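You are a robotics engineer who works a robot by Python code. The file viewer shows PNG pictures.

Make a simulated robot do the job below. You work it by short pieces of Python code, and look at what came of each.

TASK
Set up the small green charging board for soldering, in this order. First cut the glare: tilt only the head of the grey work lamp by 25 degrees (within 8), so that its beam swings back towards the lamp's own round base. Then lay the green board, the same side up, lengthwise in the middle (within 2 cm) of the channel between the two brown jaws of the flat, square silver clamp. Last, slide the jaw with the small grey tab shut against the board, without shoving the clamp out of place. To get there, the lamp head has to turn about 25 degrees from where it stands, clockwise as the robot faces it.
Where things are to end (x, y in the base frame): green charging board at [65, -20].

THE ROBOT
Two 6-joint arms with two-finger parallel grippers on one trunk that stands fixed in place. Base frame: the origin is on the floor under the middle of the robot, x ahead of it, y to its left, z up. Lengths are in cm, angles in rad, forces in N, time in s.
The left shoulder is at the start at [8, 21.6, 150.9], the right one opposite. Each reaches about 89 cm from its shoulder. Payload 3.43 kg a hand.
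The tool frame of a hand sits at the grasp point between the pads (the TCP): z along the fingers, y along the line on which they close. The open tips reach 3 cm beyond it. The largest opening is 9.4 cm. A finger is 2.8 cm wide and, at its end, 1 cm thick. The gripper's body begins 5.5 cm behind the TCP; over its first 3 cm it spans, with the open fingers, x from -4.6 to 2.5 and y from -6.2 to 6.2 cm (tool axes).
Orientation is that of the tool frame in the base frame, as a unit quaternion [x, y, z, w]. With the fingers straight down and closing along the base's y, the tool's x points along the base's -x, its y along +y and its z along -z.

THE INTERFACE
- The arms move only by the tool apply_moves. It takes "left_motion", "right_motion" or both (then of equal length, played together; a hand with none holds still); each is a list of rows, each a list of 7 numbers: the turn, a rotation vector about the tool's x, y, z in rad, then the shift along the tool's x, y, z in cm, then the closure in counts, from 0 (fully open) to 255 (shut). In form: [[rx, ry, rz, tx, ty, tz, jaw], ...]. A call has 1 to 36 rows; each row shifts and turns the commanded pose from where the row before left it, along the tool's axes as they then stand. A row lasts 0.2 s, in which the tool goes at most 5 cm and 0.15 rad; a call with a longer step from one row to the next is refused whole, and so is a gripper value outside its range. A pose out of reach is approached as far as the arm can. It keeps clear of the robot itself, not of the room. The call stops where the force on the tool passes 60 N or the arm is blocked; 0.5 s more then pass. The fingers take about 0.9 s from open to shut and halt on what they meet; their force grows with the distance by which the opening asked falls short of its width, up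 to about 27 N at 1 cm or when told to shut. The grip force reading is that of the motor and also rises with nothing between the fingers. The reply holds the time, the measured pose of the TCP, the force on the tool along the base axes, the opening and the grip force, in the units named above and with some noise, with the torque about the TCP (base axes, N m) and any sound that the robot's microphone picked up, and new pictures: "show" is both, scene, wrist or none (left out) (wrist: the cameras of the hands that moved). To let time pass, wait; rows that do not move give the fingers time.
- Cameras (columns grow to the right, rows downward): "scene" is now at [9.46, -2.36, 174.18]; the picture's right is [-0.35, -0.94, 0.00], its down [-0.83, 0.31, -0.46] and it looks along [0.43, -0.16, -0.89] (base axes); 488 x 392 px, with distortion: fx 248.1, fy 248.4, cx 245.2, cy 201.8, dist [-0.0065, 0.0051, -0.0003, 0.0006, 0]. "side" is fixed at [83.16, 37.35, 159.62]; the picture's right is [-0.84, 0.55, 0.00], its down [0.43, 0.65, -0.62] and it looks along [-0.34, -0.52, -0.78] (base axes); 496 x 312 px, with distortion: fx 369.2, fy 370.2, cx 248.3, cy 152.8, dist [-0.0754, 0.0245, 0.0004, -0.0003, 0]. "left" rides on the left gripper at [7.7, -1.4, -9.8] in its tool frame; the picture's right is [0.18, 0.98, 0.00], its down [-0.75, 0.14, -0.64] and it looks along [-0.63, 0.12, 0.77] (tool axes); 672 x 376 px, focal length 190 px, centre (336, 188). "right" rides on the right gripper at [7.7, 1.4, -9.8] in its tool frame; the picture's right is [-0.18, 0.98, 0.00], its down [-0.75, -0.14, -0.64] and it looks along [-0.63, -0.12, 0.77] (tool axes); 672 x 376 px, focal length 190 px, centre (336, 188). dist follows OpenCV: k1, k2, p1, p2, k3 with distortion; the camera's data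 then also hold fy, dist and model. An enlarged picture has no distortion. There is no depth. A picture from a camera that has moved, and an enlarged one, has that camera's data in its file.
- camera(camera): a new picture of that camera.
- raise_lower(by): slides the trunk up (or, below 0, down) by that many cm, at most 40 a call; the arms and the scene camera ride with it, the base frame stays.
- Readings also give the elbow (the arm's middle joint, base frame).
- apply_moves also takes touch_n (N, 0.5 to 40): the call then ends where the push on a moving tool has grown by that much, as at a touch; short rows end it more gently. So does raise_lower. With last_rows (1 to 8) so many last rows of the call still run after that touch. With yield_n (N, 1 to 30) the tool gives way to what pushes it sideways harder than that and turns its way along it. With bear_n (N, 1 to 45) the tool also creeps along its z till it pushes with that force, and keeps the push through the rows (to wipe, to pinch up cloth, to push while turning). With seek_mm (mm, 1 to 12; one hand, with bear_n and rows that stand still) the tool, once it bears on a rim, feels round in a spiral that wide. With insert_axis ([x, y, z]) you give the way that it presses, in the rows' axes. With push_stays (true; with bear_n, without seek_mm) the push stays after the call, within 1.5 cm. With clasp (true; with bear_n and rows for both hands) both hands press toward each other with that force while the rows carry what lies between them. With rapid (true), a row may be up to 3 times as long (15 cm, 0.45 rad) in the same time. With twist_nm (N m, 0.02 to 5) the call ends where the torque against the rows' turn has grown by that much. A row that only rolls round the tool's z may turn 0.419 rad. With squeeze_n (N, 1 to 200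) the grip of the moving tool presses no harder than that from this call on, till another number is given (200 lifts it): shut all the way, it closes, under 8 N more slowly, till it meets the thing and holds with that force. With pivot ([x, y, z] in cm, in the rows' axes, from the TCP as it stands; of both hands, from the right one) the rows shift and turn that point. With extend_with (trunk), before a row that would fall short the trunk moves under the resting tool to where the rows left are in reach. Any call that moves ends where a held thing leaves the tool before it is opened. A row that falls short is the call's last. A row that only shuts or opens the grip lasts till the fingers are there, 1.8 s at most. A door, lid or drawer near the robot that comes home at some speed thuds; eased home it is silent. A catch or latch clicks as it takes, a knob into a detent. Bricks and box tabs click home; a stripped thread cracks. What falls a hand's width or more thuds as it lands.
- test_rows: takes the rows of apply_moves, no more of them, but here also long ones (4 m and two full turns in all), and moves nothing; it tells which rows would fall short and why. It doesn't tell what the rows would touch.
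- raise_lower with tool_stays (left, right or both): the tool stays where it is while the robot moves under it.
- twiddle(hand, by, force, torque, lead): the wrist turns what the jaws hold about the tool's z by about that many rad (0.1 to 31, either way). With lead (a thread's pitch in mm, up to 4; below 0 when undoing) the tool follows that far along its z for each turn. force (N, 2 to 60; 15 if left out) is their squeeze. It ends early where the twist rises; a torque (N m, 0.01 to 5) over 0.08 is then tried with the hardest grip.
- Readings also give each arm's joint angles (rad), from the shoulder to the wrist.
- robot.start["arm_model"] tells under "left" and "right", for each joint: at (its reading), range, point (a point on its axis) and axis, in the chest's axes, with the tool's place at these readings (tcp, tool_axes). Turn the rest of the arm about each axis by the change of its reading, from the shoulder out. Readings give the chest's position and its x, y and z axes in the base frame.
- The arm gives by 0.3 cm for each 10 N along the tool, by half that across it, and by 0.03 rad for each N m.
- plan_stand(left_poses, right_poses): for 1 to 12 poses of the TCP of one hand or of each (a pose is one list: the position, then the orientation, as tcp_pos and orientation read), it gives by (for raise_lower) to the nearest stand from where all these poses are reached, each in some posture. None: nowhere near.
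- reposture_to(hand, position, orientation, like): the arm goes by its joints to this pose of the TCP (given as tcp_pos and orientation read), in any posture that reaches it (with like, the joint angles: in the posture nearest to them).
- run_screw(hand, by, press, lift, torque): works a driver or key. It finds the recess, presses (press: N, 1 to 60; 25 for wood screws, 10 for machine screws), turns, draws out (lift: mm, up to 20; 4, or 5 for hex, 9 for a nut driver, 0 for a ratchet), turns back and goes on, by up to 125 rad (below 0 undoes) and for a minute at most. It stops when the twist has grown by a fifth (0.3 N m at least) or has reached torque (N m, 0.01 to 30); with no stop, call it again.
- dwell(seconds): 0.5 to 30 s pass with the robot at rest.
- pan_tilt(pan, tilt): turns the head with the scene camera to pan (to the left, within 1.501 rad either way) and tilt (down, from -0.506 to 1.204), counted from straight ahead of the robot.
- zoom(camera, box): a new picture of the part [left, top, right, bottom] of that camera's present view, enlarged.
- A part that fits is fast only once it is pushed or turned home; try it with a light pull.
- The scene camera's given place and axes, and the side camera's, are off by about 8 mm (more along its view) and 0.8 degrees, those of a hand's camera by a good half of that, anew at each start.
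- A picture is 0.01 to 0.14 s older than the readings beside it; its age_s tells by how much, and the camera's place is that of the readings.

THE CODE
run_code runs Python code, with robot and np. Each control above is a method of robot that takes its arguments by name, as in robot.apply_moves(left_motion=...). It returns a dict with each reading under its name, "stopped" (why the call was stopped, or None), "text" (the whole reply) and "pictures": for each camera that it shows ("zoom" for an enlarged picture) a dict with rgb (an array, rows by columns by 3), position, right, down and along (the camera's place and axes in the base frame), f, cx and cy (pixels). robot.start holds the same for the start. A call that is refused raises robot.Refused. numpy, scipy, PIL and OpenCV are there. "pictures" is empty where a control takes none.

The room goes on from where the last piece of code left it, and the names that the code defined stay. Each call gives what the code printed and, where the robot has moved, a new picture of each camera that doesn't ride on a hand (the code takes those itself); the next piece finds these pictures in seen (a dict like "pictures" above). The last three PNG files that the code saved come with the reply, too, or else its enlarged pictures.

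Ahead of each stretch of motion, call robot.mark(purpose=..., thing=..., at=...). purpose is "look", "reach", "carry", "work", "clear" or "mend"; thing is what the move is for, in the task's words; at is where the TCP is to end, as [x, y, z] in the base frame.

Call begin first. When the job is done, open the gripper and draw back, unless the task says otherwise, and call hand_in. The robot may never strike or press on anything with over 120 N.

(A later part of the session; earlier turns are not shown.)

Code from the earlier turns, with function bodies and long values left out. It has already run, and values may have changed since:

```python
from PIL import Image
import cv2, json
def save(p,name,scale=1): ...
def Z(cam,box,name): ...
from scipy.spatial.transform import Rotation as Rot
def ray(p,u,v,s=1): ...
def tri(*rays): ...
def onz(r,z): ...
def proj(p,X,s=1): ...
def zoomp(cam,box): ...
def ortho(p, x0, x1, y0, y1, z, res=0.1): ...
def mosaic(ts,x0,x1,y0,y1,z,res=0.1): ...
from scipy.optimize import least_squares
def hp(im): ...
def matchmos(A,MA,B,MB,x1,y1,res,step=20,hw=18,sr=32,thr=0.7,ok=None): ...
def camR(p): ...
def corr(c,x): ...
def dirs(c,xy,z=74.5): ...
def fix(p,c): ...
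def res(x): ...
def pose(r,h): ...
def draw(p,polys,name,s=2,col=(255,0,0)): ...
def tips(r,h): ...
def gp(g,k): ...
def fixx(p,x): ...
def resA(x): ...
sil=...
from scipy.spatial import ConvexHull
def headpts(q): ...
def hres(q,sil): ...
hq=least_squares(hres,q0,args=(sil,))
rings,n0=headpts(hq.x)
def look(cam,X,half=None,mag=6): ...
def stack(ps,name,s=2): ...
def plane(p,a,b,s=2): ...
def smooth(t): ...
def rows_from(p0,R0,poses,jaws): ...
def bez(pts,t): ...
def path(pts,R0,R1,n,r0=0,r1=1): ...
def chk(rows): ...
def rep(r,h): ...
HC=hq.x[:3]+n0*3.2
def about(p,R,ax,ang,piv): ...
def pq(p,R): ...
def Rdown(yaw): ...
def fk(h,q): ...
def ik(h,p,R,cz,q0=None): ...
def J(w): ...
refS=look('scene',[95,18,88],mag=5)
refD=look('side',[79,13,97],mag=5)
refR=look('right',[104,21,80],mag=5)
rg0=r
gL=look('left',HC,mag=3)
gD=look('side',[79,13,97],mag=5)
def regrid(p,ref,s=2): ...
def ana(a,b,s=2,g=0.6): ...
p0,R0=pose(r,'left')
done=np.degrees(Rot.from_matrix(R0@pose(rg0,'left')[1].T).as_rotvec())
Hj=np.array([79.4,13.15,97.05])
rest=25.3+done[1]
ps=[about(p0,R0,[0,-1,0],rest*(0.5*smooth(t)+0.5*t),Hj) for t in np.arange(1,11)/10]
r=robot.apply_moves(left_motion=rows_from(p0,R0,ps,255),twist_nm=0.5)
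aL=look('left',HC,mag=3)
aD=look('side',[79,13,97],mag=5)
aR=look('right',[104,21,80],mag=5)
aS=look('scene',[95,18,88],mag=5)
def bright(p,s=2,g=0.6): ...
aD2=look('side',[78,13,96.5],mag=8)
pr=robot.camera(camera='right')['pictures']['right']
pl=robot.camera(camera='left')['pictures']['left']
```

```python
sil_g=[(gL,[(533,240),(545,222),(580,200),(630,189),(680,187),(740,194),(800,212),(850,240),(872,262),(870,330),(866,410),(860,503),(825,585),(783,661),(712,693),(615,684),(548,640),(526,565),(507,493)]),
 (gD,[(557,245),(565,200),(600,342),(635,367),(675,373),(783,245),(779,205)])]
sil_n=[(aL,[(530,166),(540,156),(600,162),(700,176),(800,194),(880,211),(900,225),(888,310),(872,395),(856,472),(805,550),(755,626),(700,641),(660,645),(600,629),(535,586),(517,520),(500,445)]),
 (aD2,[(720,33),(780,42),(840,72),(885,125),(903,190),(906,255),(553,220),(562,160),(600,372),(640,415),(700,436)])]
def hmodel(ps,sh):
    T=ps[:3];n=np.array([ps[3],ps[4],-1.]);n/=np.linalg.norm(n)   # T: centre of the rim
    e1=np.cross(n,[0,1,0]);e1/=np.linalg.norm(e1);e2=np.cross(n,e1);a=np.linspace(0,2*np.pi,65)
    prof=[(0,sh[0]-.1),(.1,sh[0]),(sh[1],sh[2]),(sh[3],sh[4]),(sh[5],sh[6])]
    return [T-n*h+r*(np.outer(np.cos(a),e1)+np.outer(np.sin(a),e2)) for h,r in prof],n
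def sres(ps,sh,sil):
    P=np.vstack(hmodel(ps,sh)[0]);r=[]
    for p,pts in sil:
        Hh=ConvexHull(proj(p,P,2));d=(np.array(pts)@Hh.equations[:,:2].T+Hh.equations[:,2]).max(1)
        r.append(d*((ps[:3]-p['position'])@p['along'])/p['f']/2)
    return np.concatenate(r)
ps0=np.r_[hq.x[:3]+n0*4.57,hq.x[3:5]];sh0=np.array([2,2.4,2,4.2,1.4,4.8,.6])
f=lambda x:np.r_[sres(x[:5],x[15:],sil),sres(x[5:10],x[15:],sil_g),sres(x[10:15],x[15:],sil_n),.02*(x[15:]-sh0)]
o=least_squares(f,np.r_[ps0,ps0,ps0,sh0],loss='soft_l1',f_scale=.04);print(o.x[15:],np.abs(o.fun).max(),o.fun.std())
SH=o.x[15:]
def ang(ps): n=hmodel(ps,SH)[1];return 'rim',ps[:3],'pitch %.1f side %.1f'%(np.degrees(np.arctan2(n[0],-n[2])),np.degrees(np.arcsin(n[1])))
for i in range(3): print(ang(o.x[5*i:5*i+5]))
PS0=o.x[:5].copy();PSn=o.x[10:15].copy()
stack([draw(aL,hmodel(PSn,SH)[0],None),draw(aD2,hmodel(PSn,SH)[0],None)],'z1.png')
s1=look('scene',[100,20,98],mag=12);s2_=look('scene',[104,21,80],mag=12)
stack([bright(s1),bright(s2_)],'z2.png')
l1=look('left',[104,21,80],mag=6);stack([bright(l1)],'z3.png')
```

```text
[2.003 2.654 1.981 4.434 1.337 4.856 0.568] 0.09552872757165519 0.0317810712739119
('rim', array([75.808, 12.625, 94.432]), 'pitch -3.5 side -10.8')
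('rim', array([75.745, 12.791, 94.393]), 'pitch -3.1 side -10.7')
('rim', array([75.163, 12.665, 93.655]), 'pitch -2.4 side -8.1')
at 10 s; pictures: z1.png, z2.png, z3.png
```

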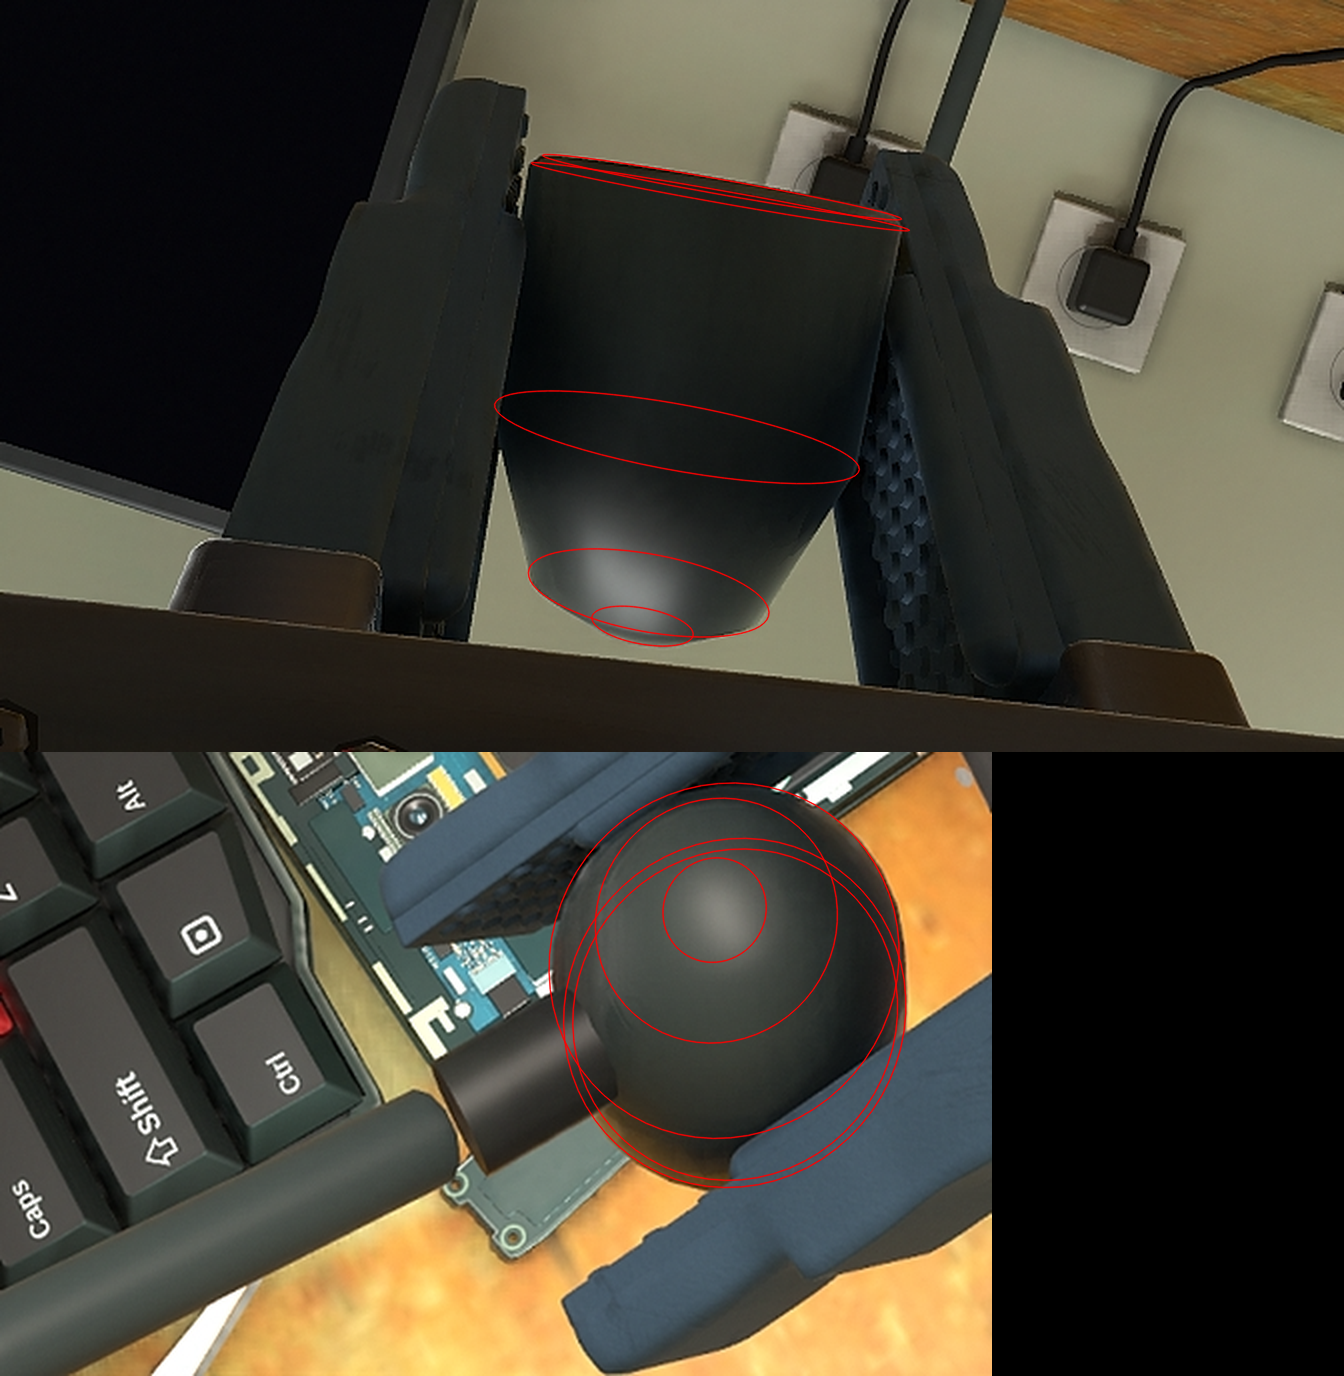

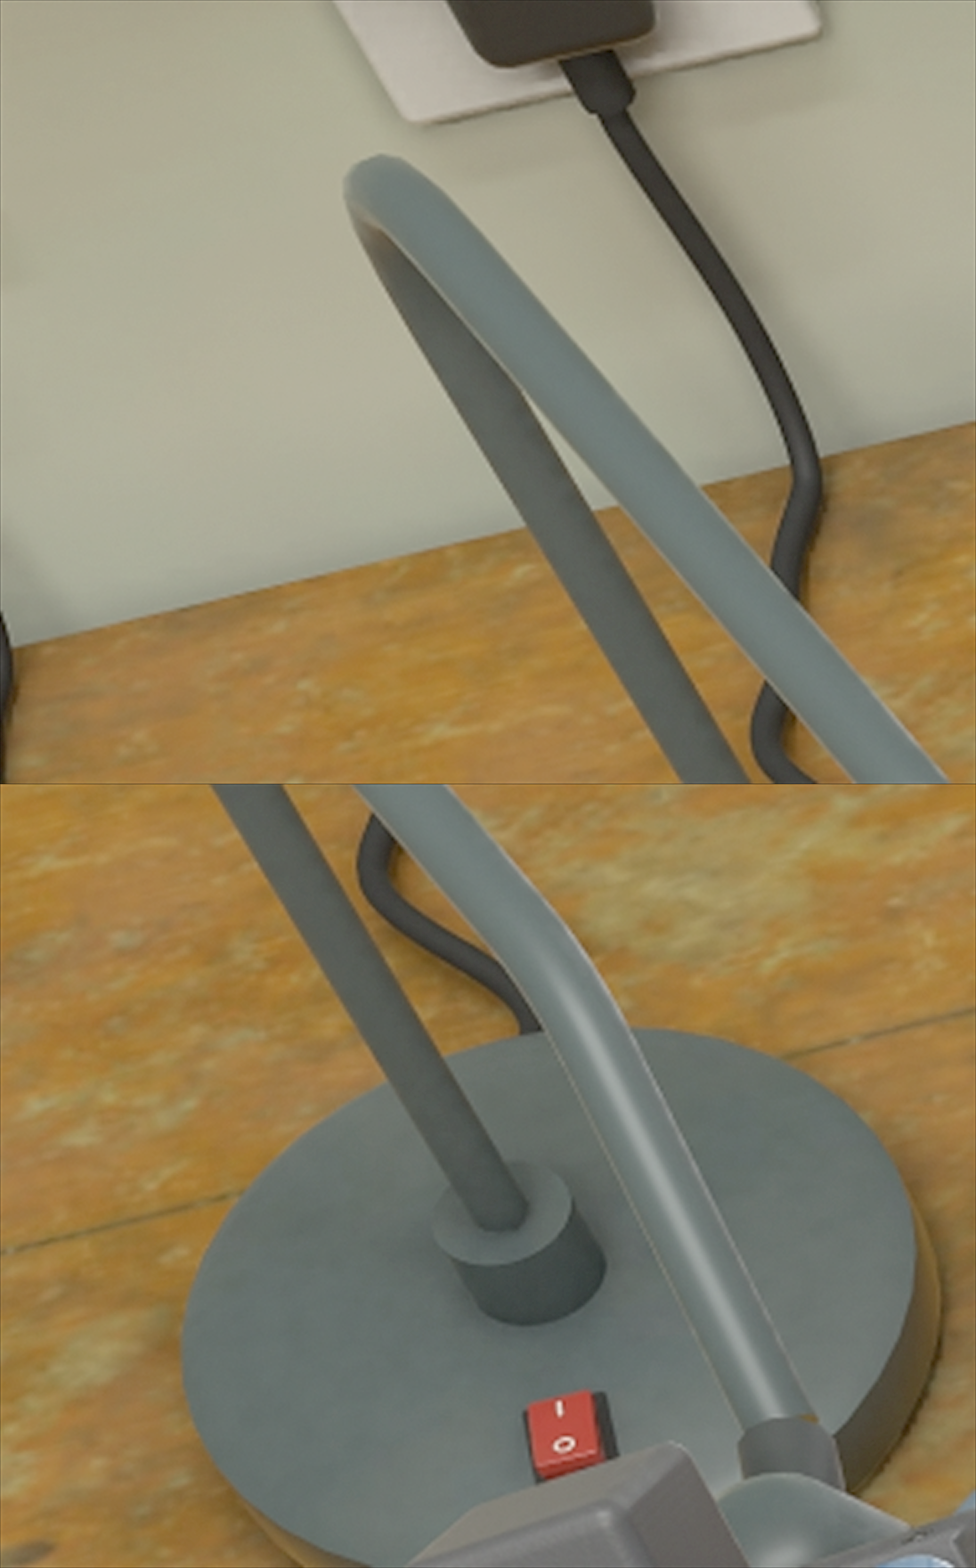

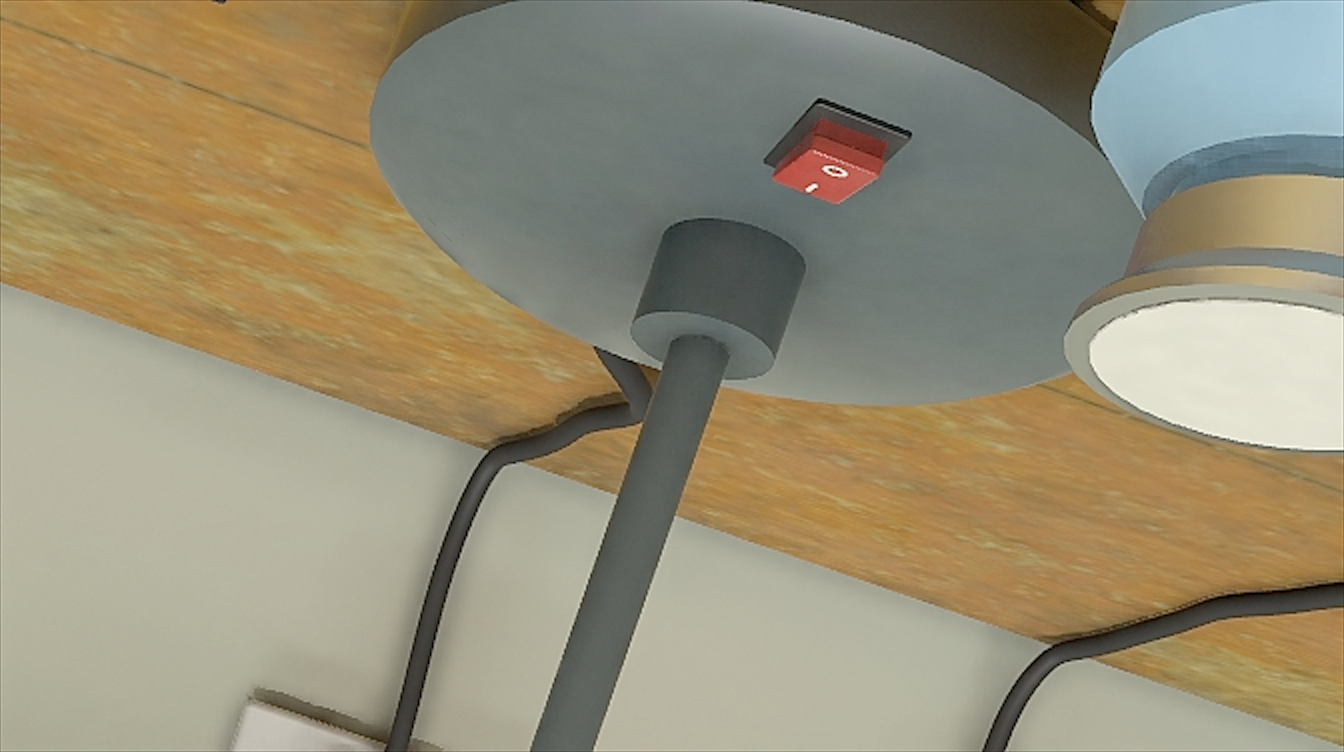

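```python
p0,R0=pose(r,'left')
robot.mark(purpose='mend',thing='head of the grey work lamp',at=[75.75,13.15,96.3])
d=np.array([0.12,0,1.15])
ps=[(p0+d*smooth(t),R0) for t in np.arange(1,5)/4]
r=robot.apply_moves(left_motion=rows_from(p0,R0,ps,255));rep(r,'left')
aL=look('left',HC,mag=3);aD=look('side',[79,13,97],mag=5);aR=look('right',[104,21,80],mag=5);aS=look('scene',[95,18,88],mag=5)
stack([bright(aL)],'z1.png')
stack([ana(refD,aD),bright(aD)],'z2.png')
stack([ana(refR,aR),ana(refS,aS)],'z3.png')
```

```text
t 11.4 stop None tcp_pos=[75.85, 13.29, 96.24] orientation=[-0.007, 0.883, -0.09, 0.461] contact_force=[-0.6, 0.8, 4.0] moment=[-0.07, 0.1, 0.11] opening=4.16 grasp_force=13.0 joint angles=[-0.103, 0.461, 0.0, 1.154, 0.115, -0.642, 0.061] [-0.01, -0.02, 140.89]
at 11 s; pictures: scene, side, z1.png, z2.png, z3.png
```

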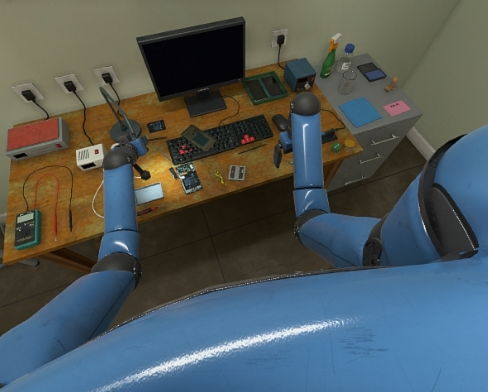

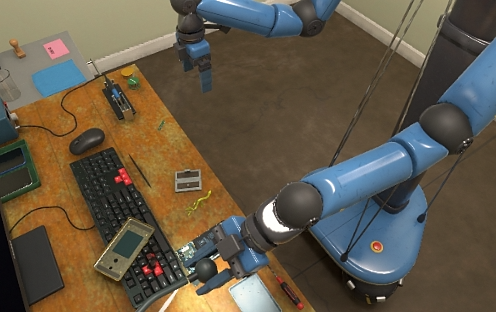

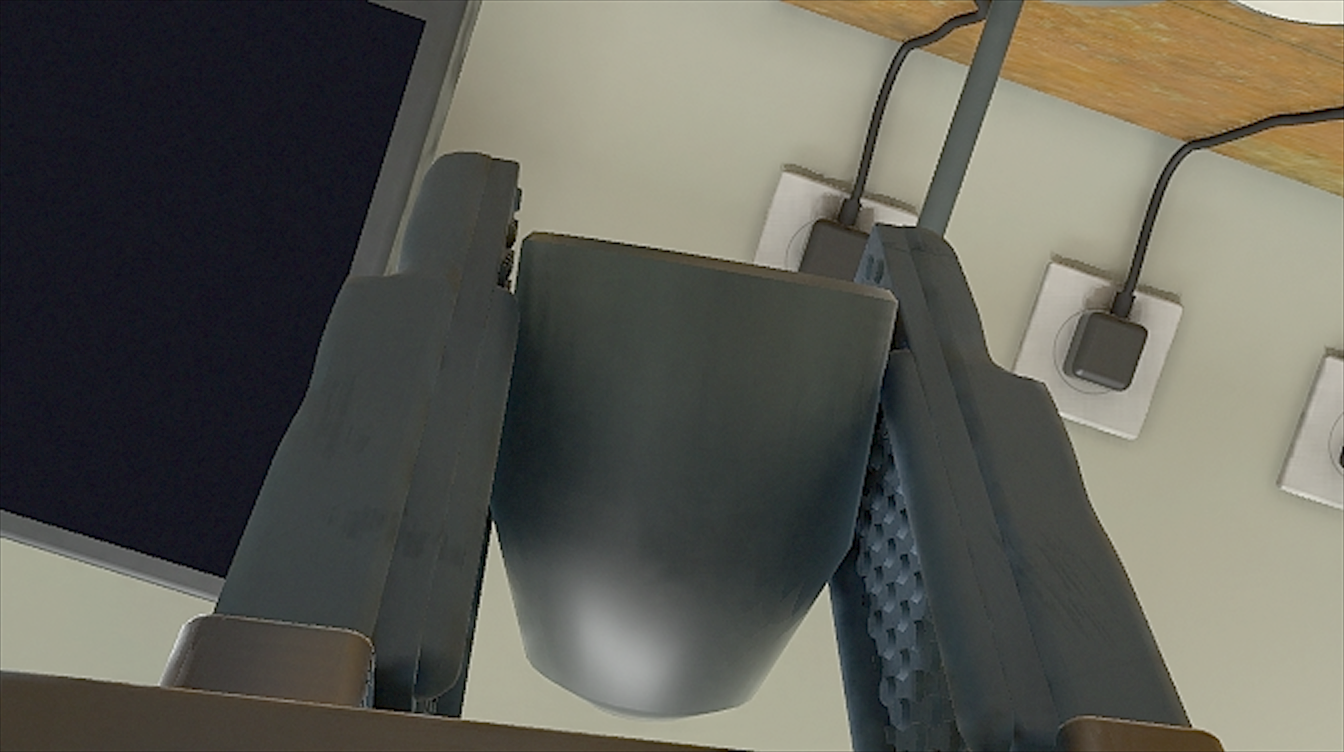

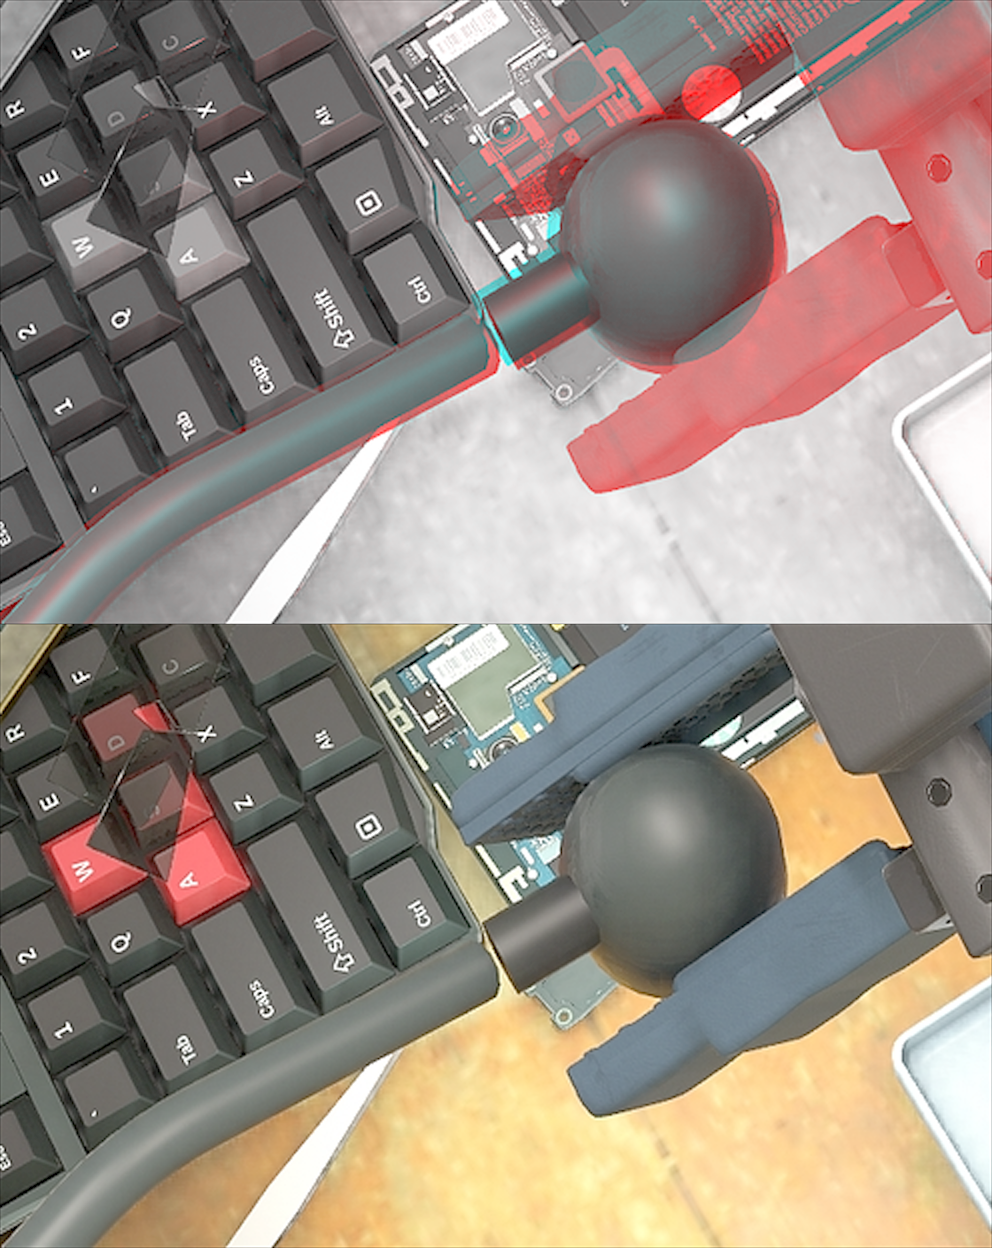

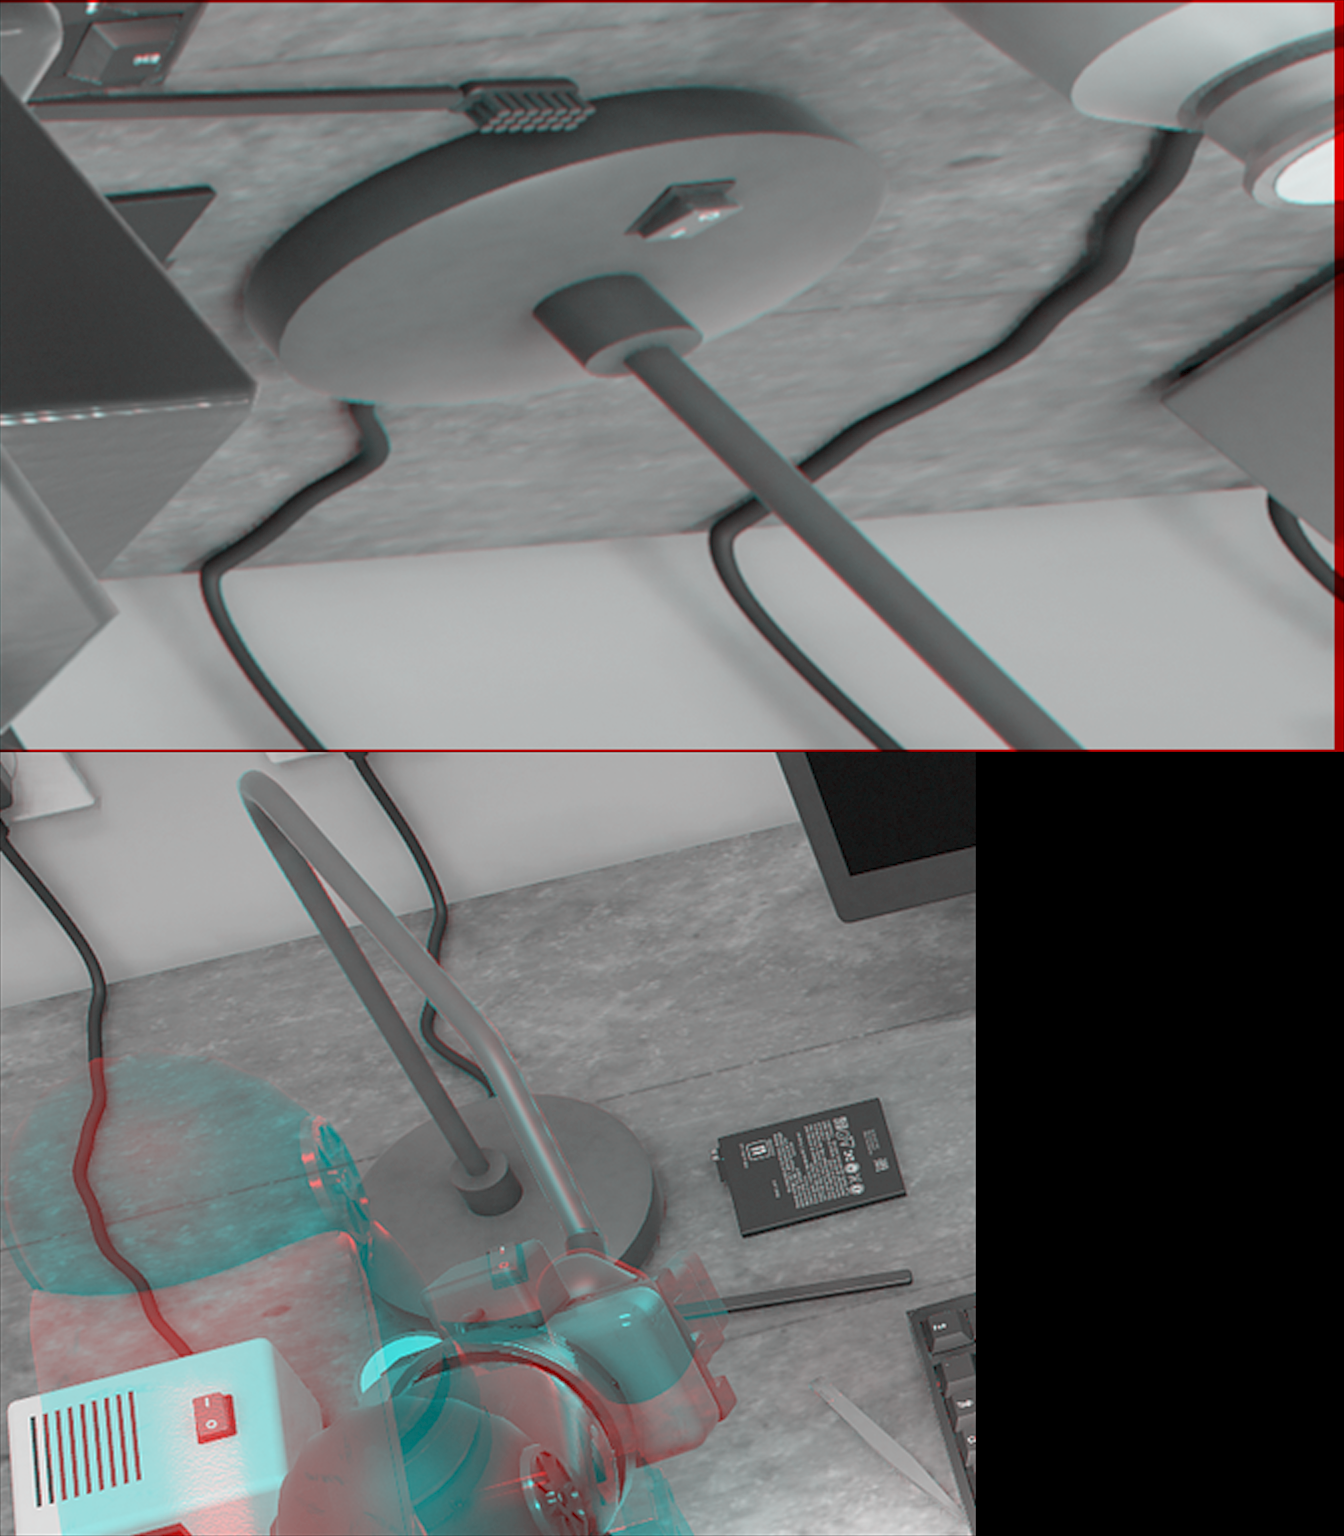

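```python
bL,bD_=aL,aD;rb=r
p0,R0=pose(r,'left');AX=np.array([77,13.25,96.98])
robot.mark(purpose='work',thing='head of the grey work lamp',at=[float(a) for a in about(p0,R0,[1,0,0],24,AX)[0]])
ps=[]
for t in np.arange(1,7)/6:
    p,R=about(p0,R0,[1,0,0],8*t,AX);ps.append((p+np.array([0,0,.15])*min(1,2*t),R))
r=robot.apply_moves(left_motion=rows_from(p0,R0,ps,255),twist_nm=0.35);rep(r,'left')
print(np.degrees(Rot.from_matrix(pose(r,'left')[1]@R0.T).as_rotvec()))
aL=look('left',HC,mag=3);aD=look('side',[79,13,97],mag=5);aR=look('right',[104,21,80],mag=5);aS=look('scene',[95,18,88],mag=5)
stack([bright(aL),ana(bL,aL)],'z1.png')
stack([bright(aD),ana(refD,aD)],'z2.png')
stack([ana(refS,aS)],'z3.png')
```

```text
t 12.9 stop None tcp_pos=[75.87, 13.31, 96.24] orientation=[0.025, 0.886, -0.028, 0.463] contact_force=[-0.6, 1.1, 4.2] moment=[-0.04, 0.15, 0.07] opening=4.23 grasp_force=13.2 joint angles=[-0.134, 0.464, 0.0, 1.154, -0.065, -0.654, 0.108] [-0.02, -0.01, 140.89]
[ 7.998 -0.324  0.056]
at 13 s; pictures: scene, side, z1.png, z2.png, z3.png
```

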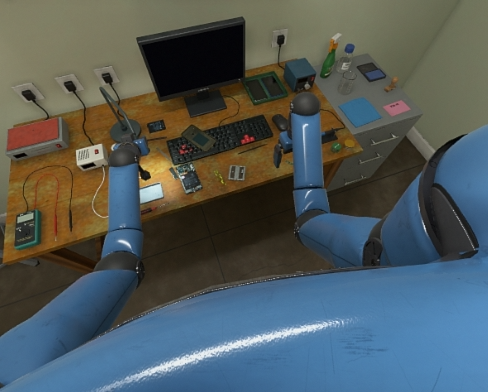

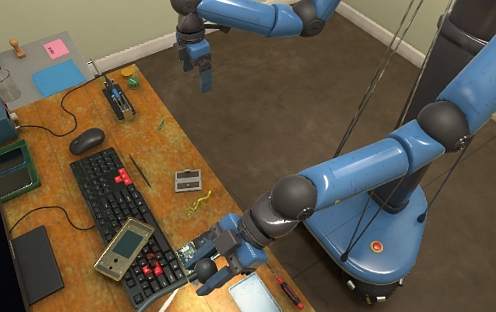

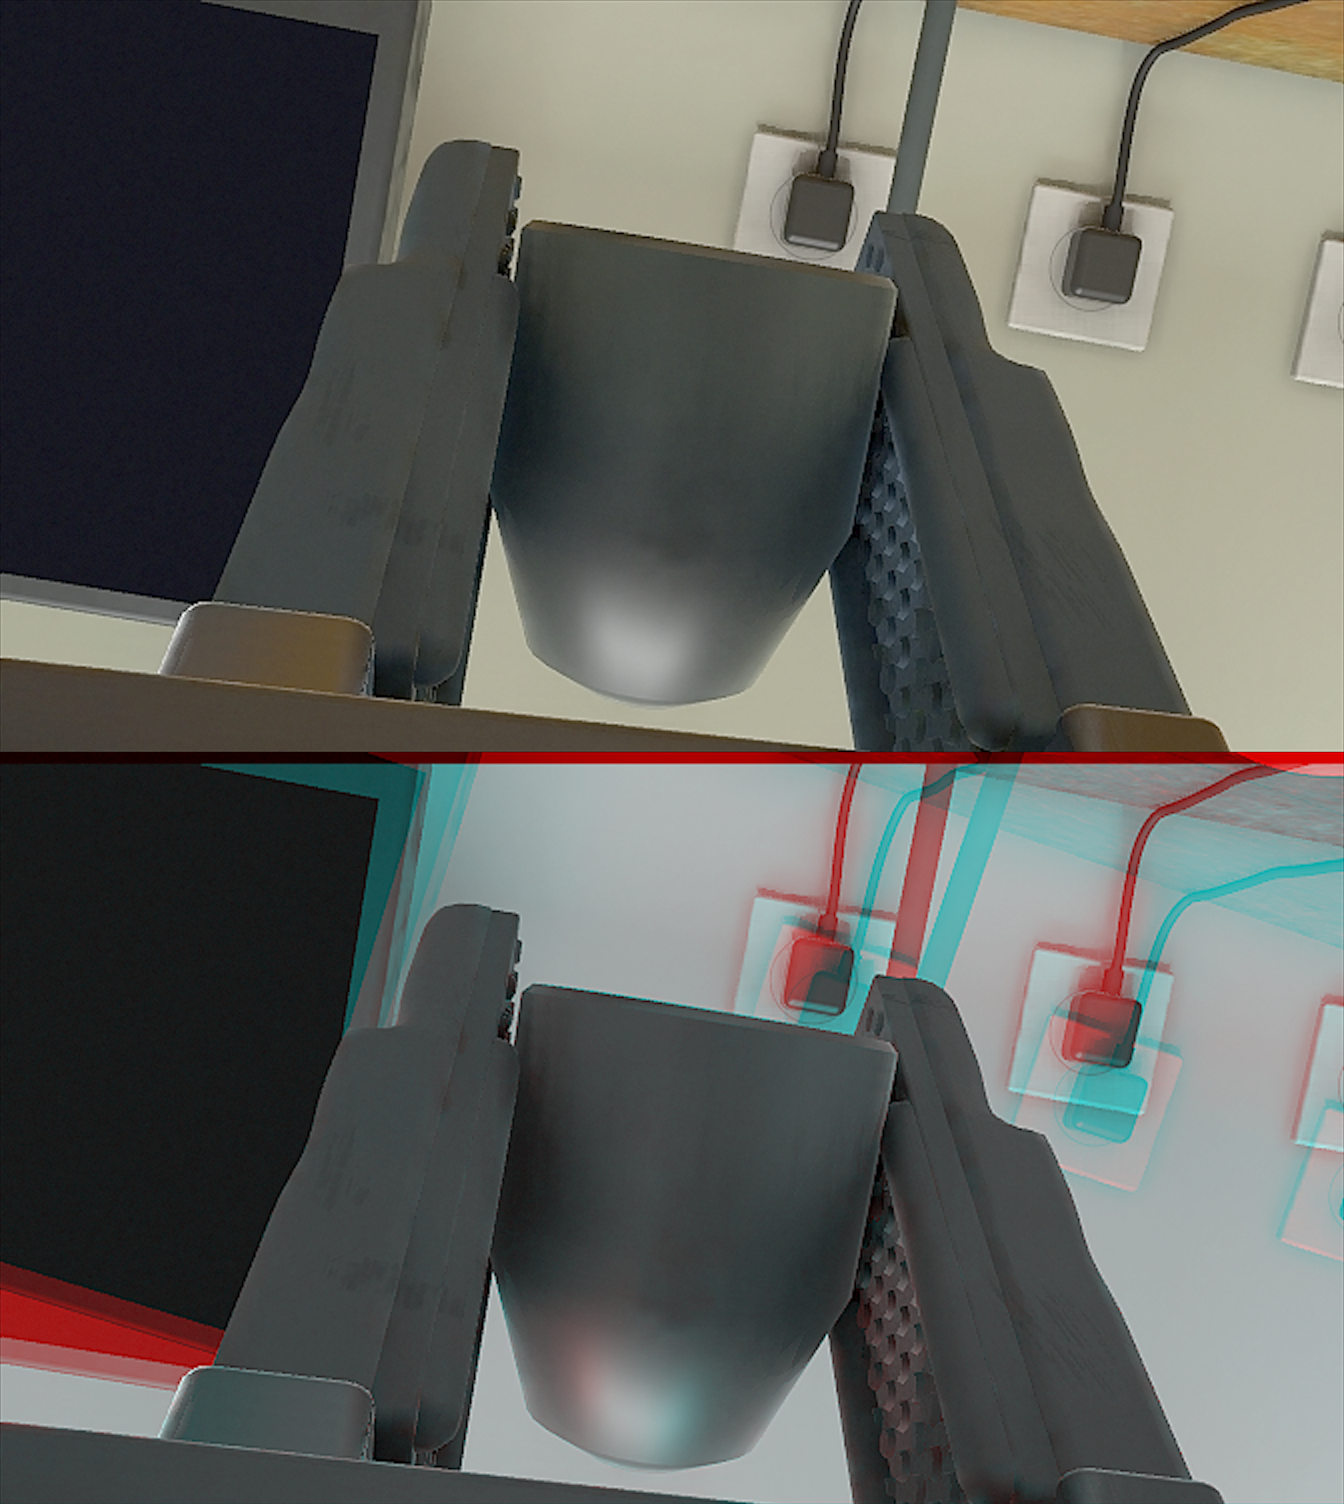

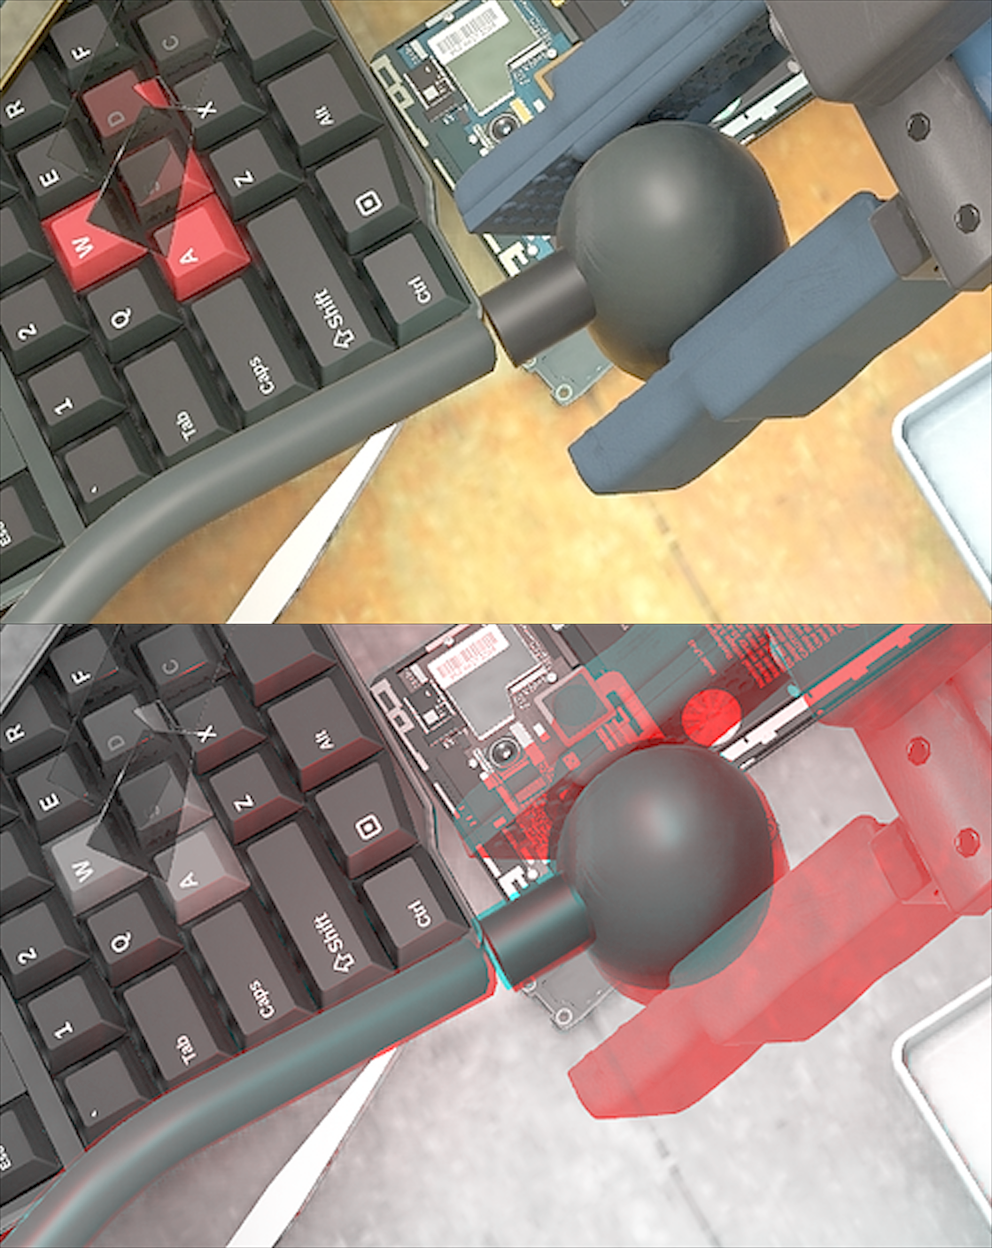

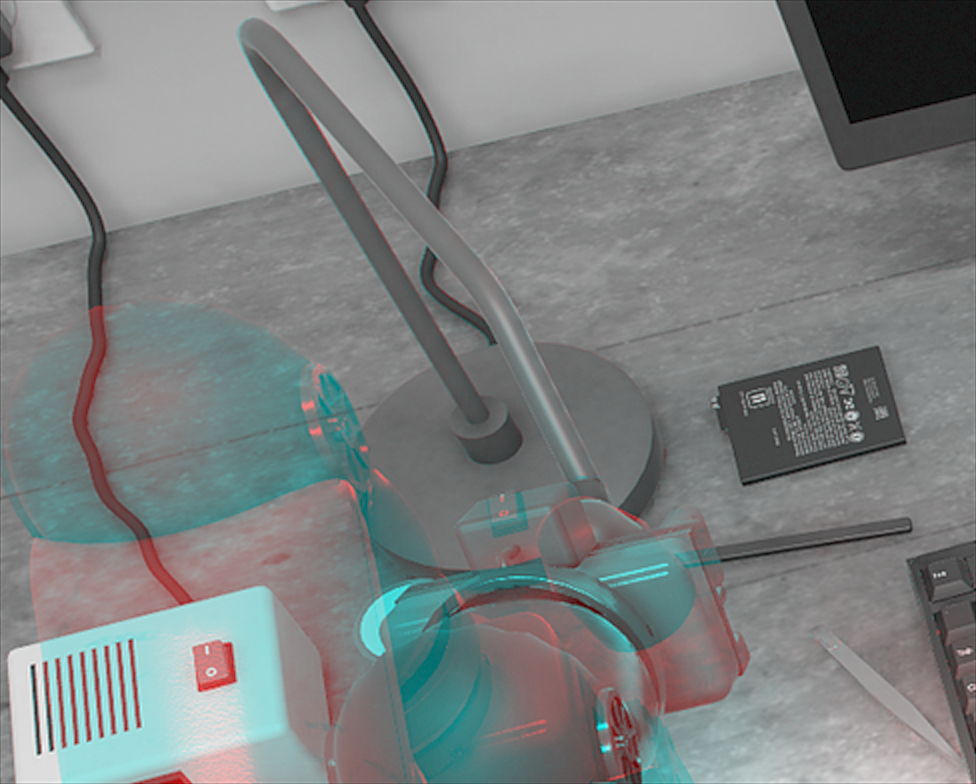

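```python
sil_n=[(aL,[(522,231),(533,220),(600,228),(700,242),(800,260),(880,278),(896,291),(884,380),(868,460),(852,537),(800,612),(748,690),(700,704),(650,706),(590,690),(529,648),(510,575),(493,505)]),
 (aD,[(680,123),(720,133),(760,168),(782,215),(788,240),(559,240),(575,180),(600,345),(635,376)])]
o=least_squares(lambda x:sres(x,SH,sil_n),PS0,loss='soft_l1',f_scale=.04);print(ang(o.x),o.fun.std())
side_now=np.degrees(np.arcsin(hmodel(o.x,SH)[1][1]));rest=float(np.clip(-10.7+25-side_now,13,17));print(rest)
p0,R0=pose(r,'left');ps=[]
for t in np.arange(1,9)/8:
    p,R=about(p0,R0,[1,0,0],rest*(.5*t+.5*smooth(t)),AX);ps.append((p+np.array([0,0,.15])*min(1,2*t),R))
r=robot.apply_moves(left_motion=rows_from(p0,R0,ps,255),twist_nm=0.35);rep(r,'left')
print(np.degrees(Rot.from_matrix(pose(r,'left')[1]@pose(rb,'left')[1].T).as_rotvec()))
aL=look('left',HC,mag=3);aD=look('side',[79,13,97],mag=5);aS=look('scene',[95,18,88],mag=5)
stack([ana(bL,aL)],'z1.png')
stack([bright(aD),ana(refD,aD)],'z2.png')
```

```text
('rim', array([75.742, 13.091, 94.383]), 'pitch -3.5 side -0.2') 0.04925020623206778
14.468211653636887
t 14.7 stop None tcp_pos=[75.84, 13.43, 96.32] orientation=[0.084, 0.882, 0.084, 0.456] contact_force=[-4.3, -1.1, 0.5] moment=[-0.02, 0.0, 0.12] opening=4.16 grasp_force=12.9 joint angles=[-0.187, 0.483, 0.0, 1.126, -0.358, -0.696, 0.162] [-0.06, -0.05, 140.89]
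[22.54  -0.348 -0.067]
at 15 s; pictures: scene, side, z1.png, z2.png
```

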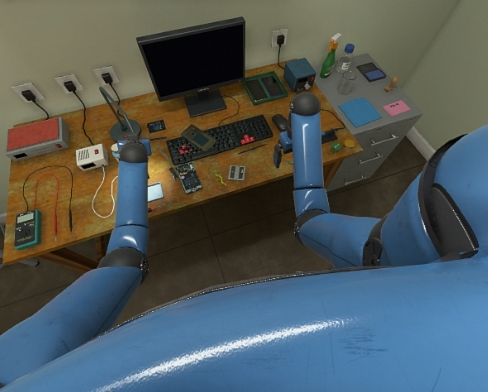

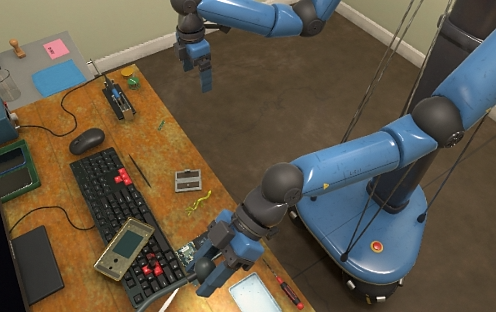

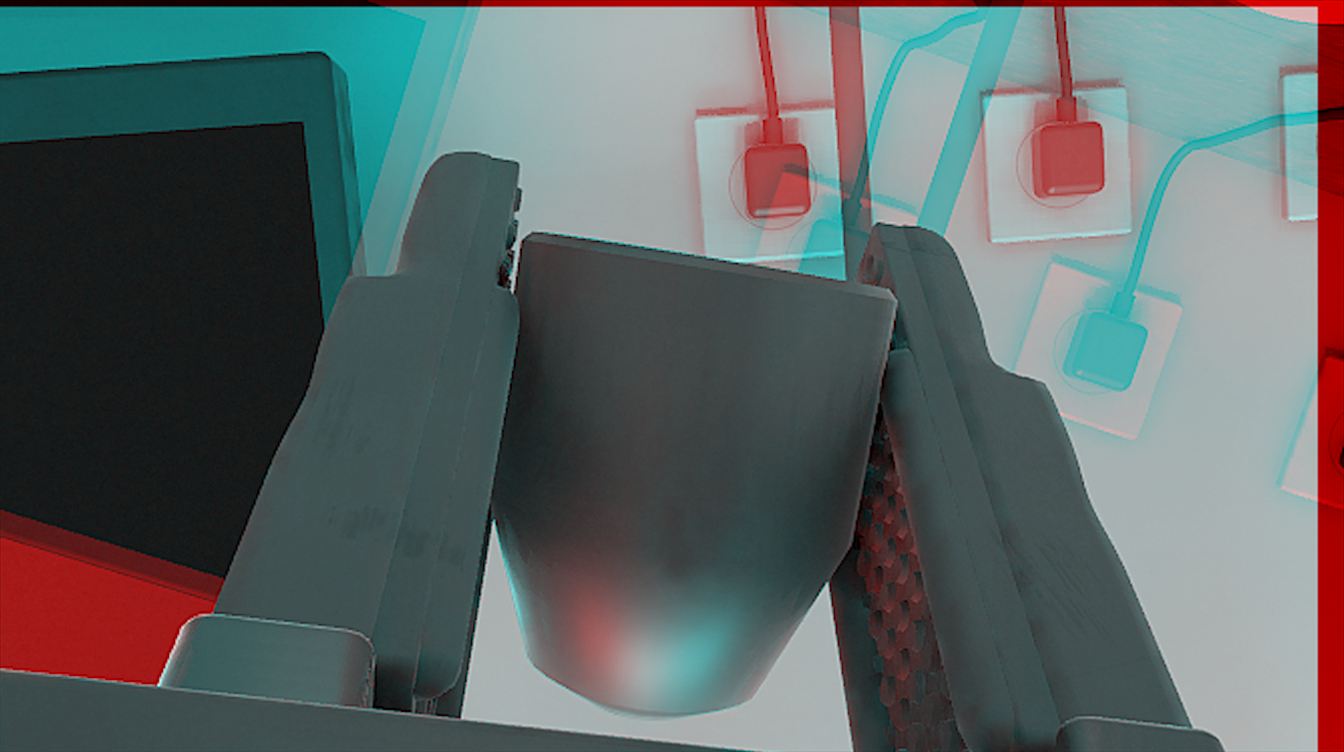

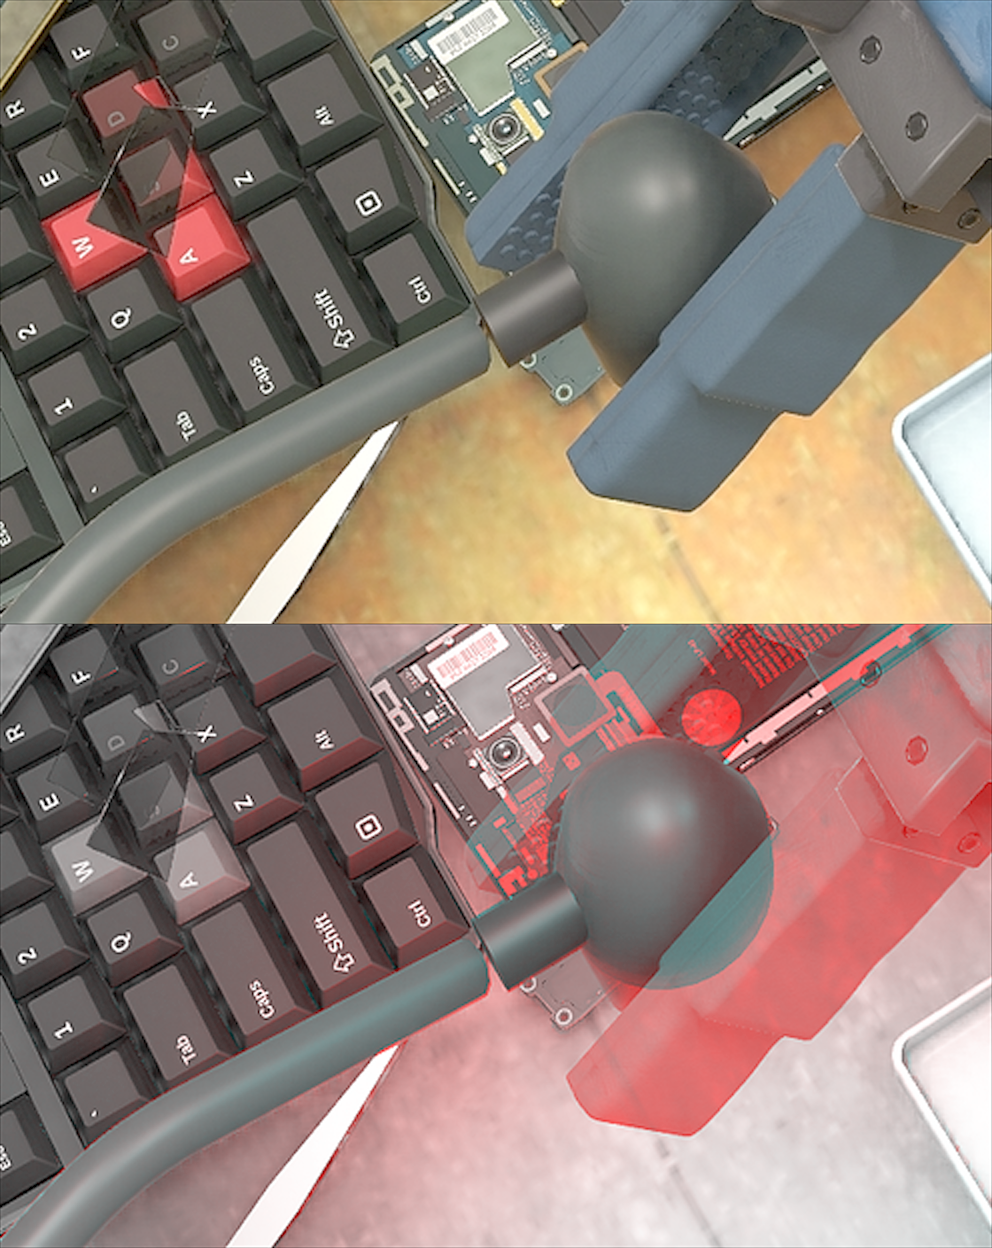

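```python
p0,R0=pose(r,'left');PL=np.array([58,19,105.])
robot.mark(purpose='clear',thing='head of the grey work lamp',at=[float(a) for a in PL])
ps=path([p0,p0-R0[:,2]*11,PL],R0,R0,9)
rows=[[0,0,0,0,0,0,J(7)]]+rows_from(p0,R0,ps,J(7));chk(rows)
r=robot.apply_moves(left_motion=rows);rep(r,'left');rep(r,'right')
aL=look('left',HC,mag=5);aD=look('side',[78,13,96.5],mag=8);aS=look('scene',[95,18,88],mag=5)
stack([bright(aL)],'z1.png');stack([bright(aD)],'z2.png');stack([bright(aS),ana(refS,aS)],'z3.png')
```

```text
rows 10 max turn 0.000 max shift 3.42
t 18.0 stop None tcp_pos=[58.07, 19.12, 105.06] orientation=[0.087, 0.882, 0.083, 0.456] contact_force=[-0.4, 0.3, 0.3] moment=[-0.01, -0.02, -0.02] opening=6.97 grasp_force=0.0 joint angles=[-0.113, 0.005, 0.0, 2.07, -0.176, -1.126, -0.091] [0.03, -0.03, 140.89]
t 18.0 stop None tcp_pos=[51.86, -35.23, 97.3] orientation=[0.0, 1.0, 0.0, 0.0] contact_force=[0.2, -0.8, -0.2] moment=[-0.01, -0.01, 0.0] opening=9.4 grasp_force=0.0 joint angles=[0.304, 0.337, 0.0, 1.662, 0.0, -1.998, -0.304] [0.03, -0.03, 140.89]
at 18 s; pictures: scene, side, z1.png, z2.png, z3.png
```

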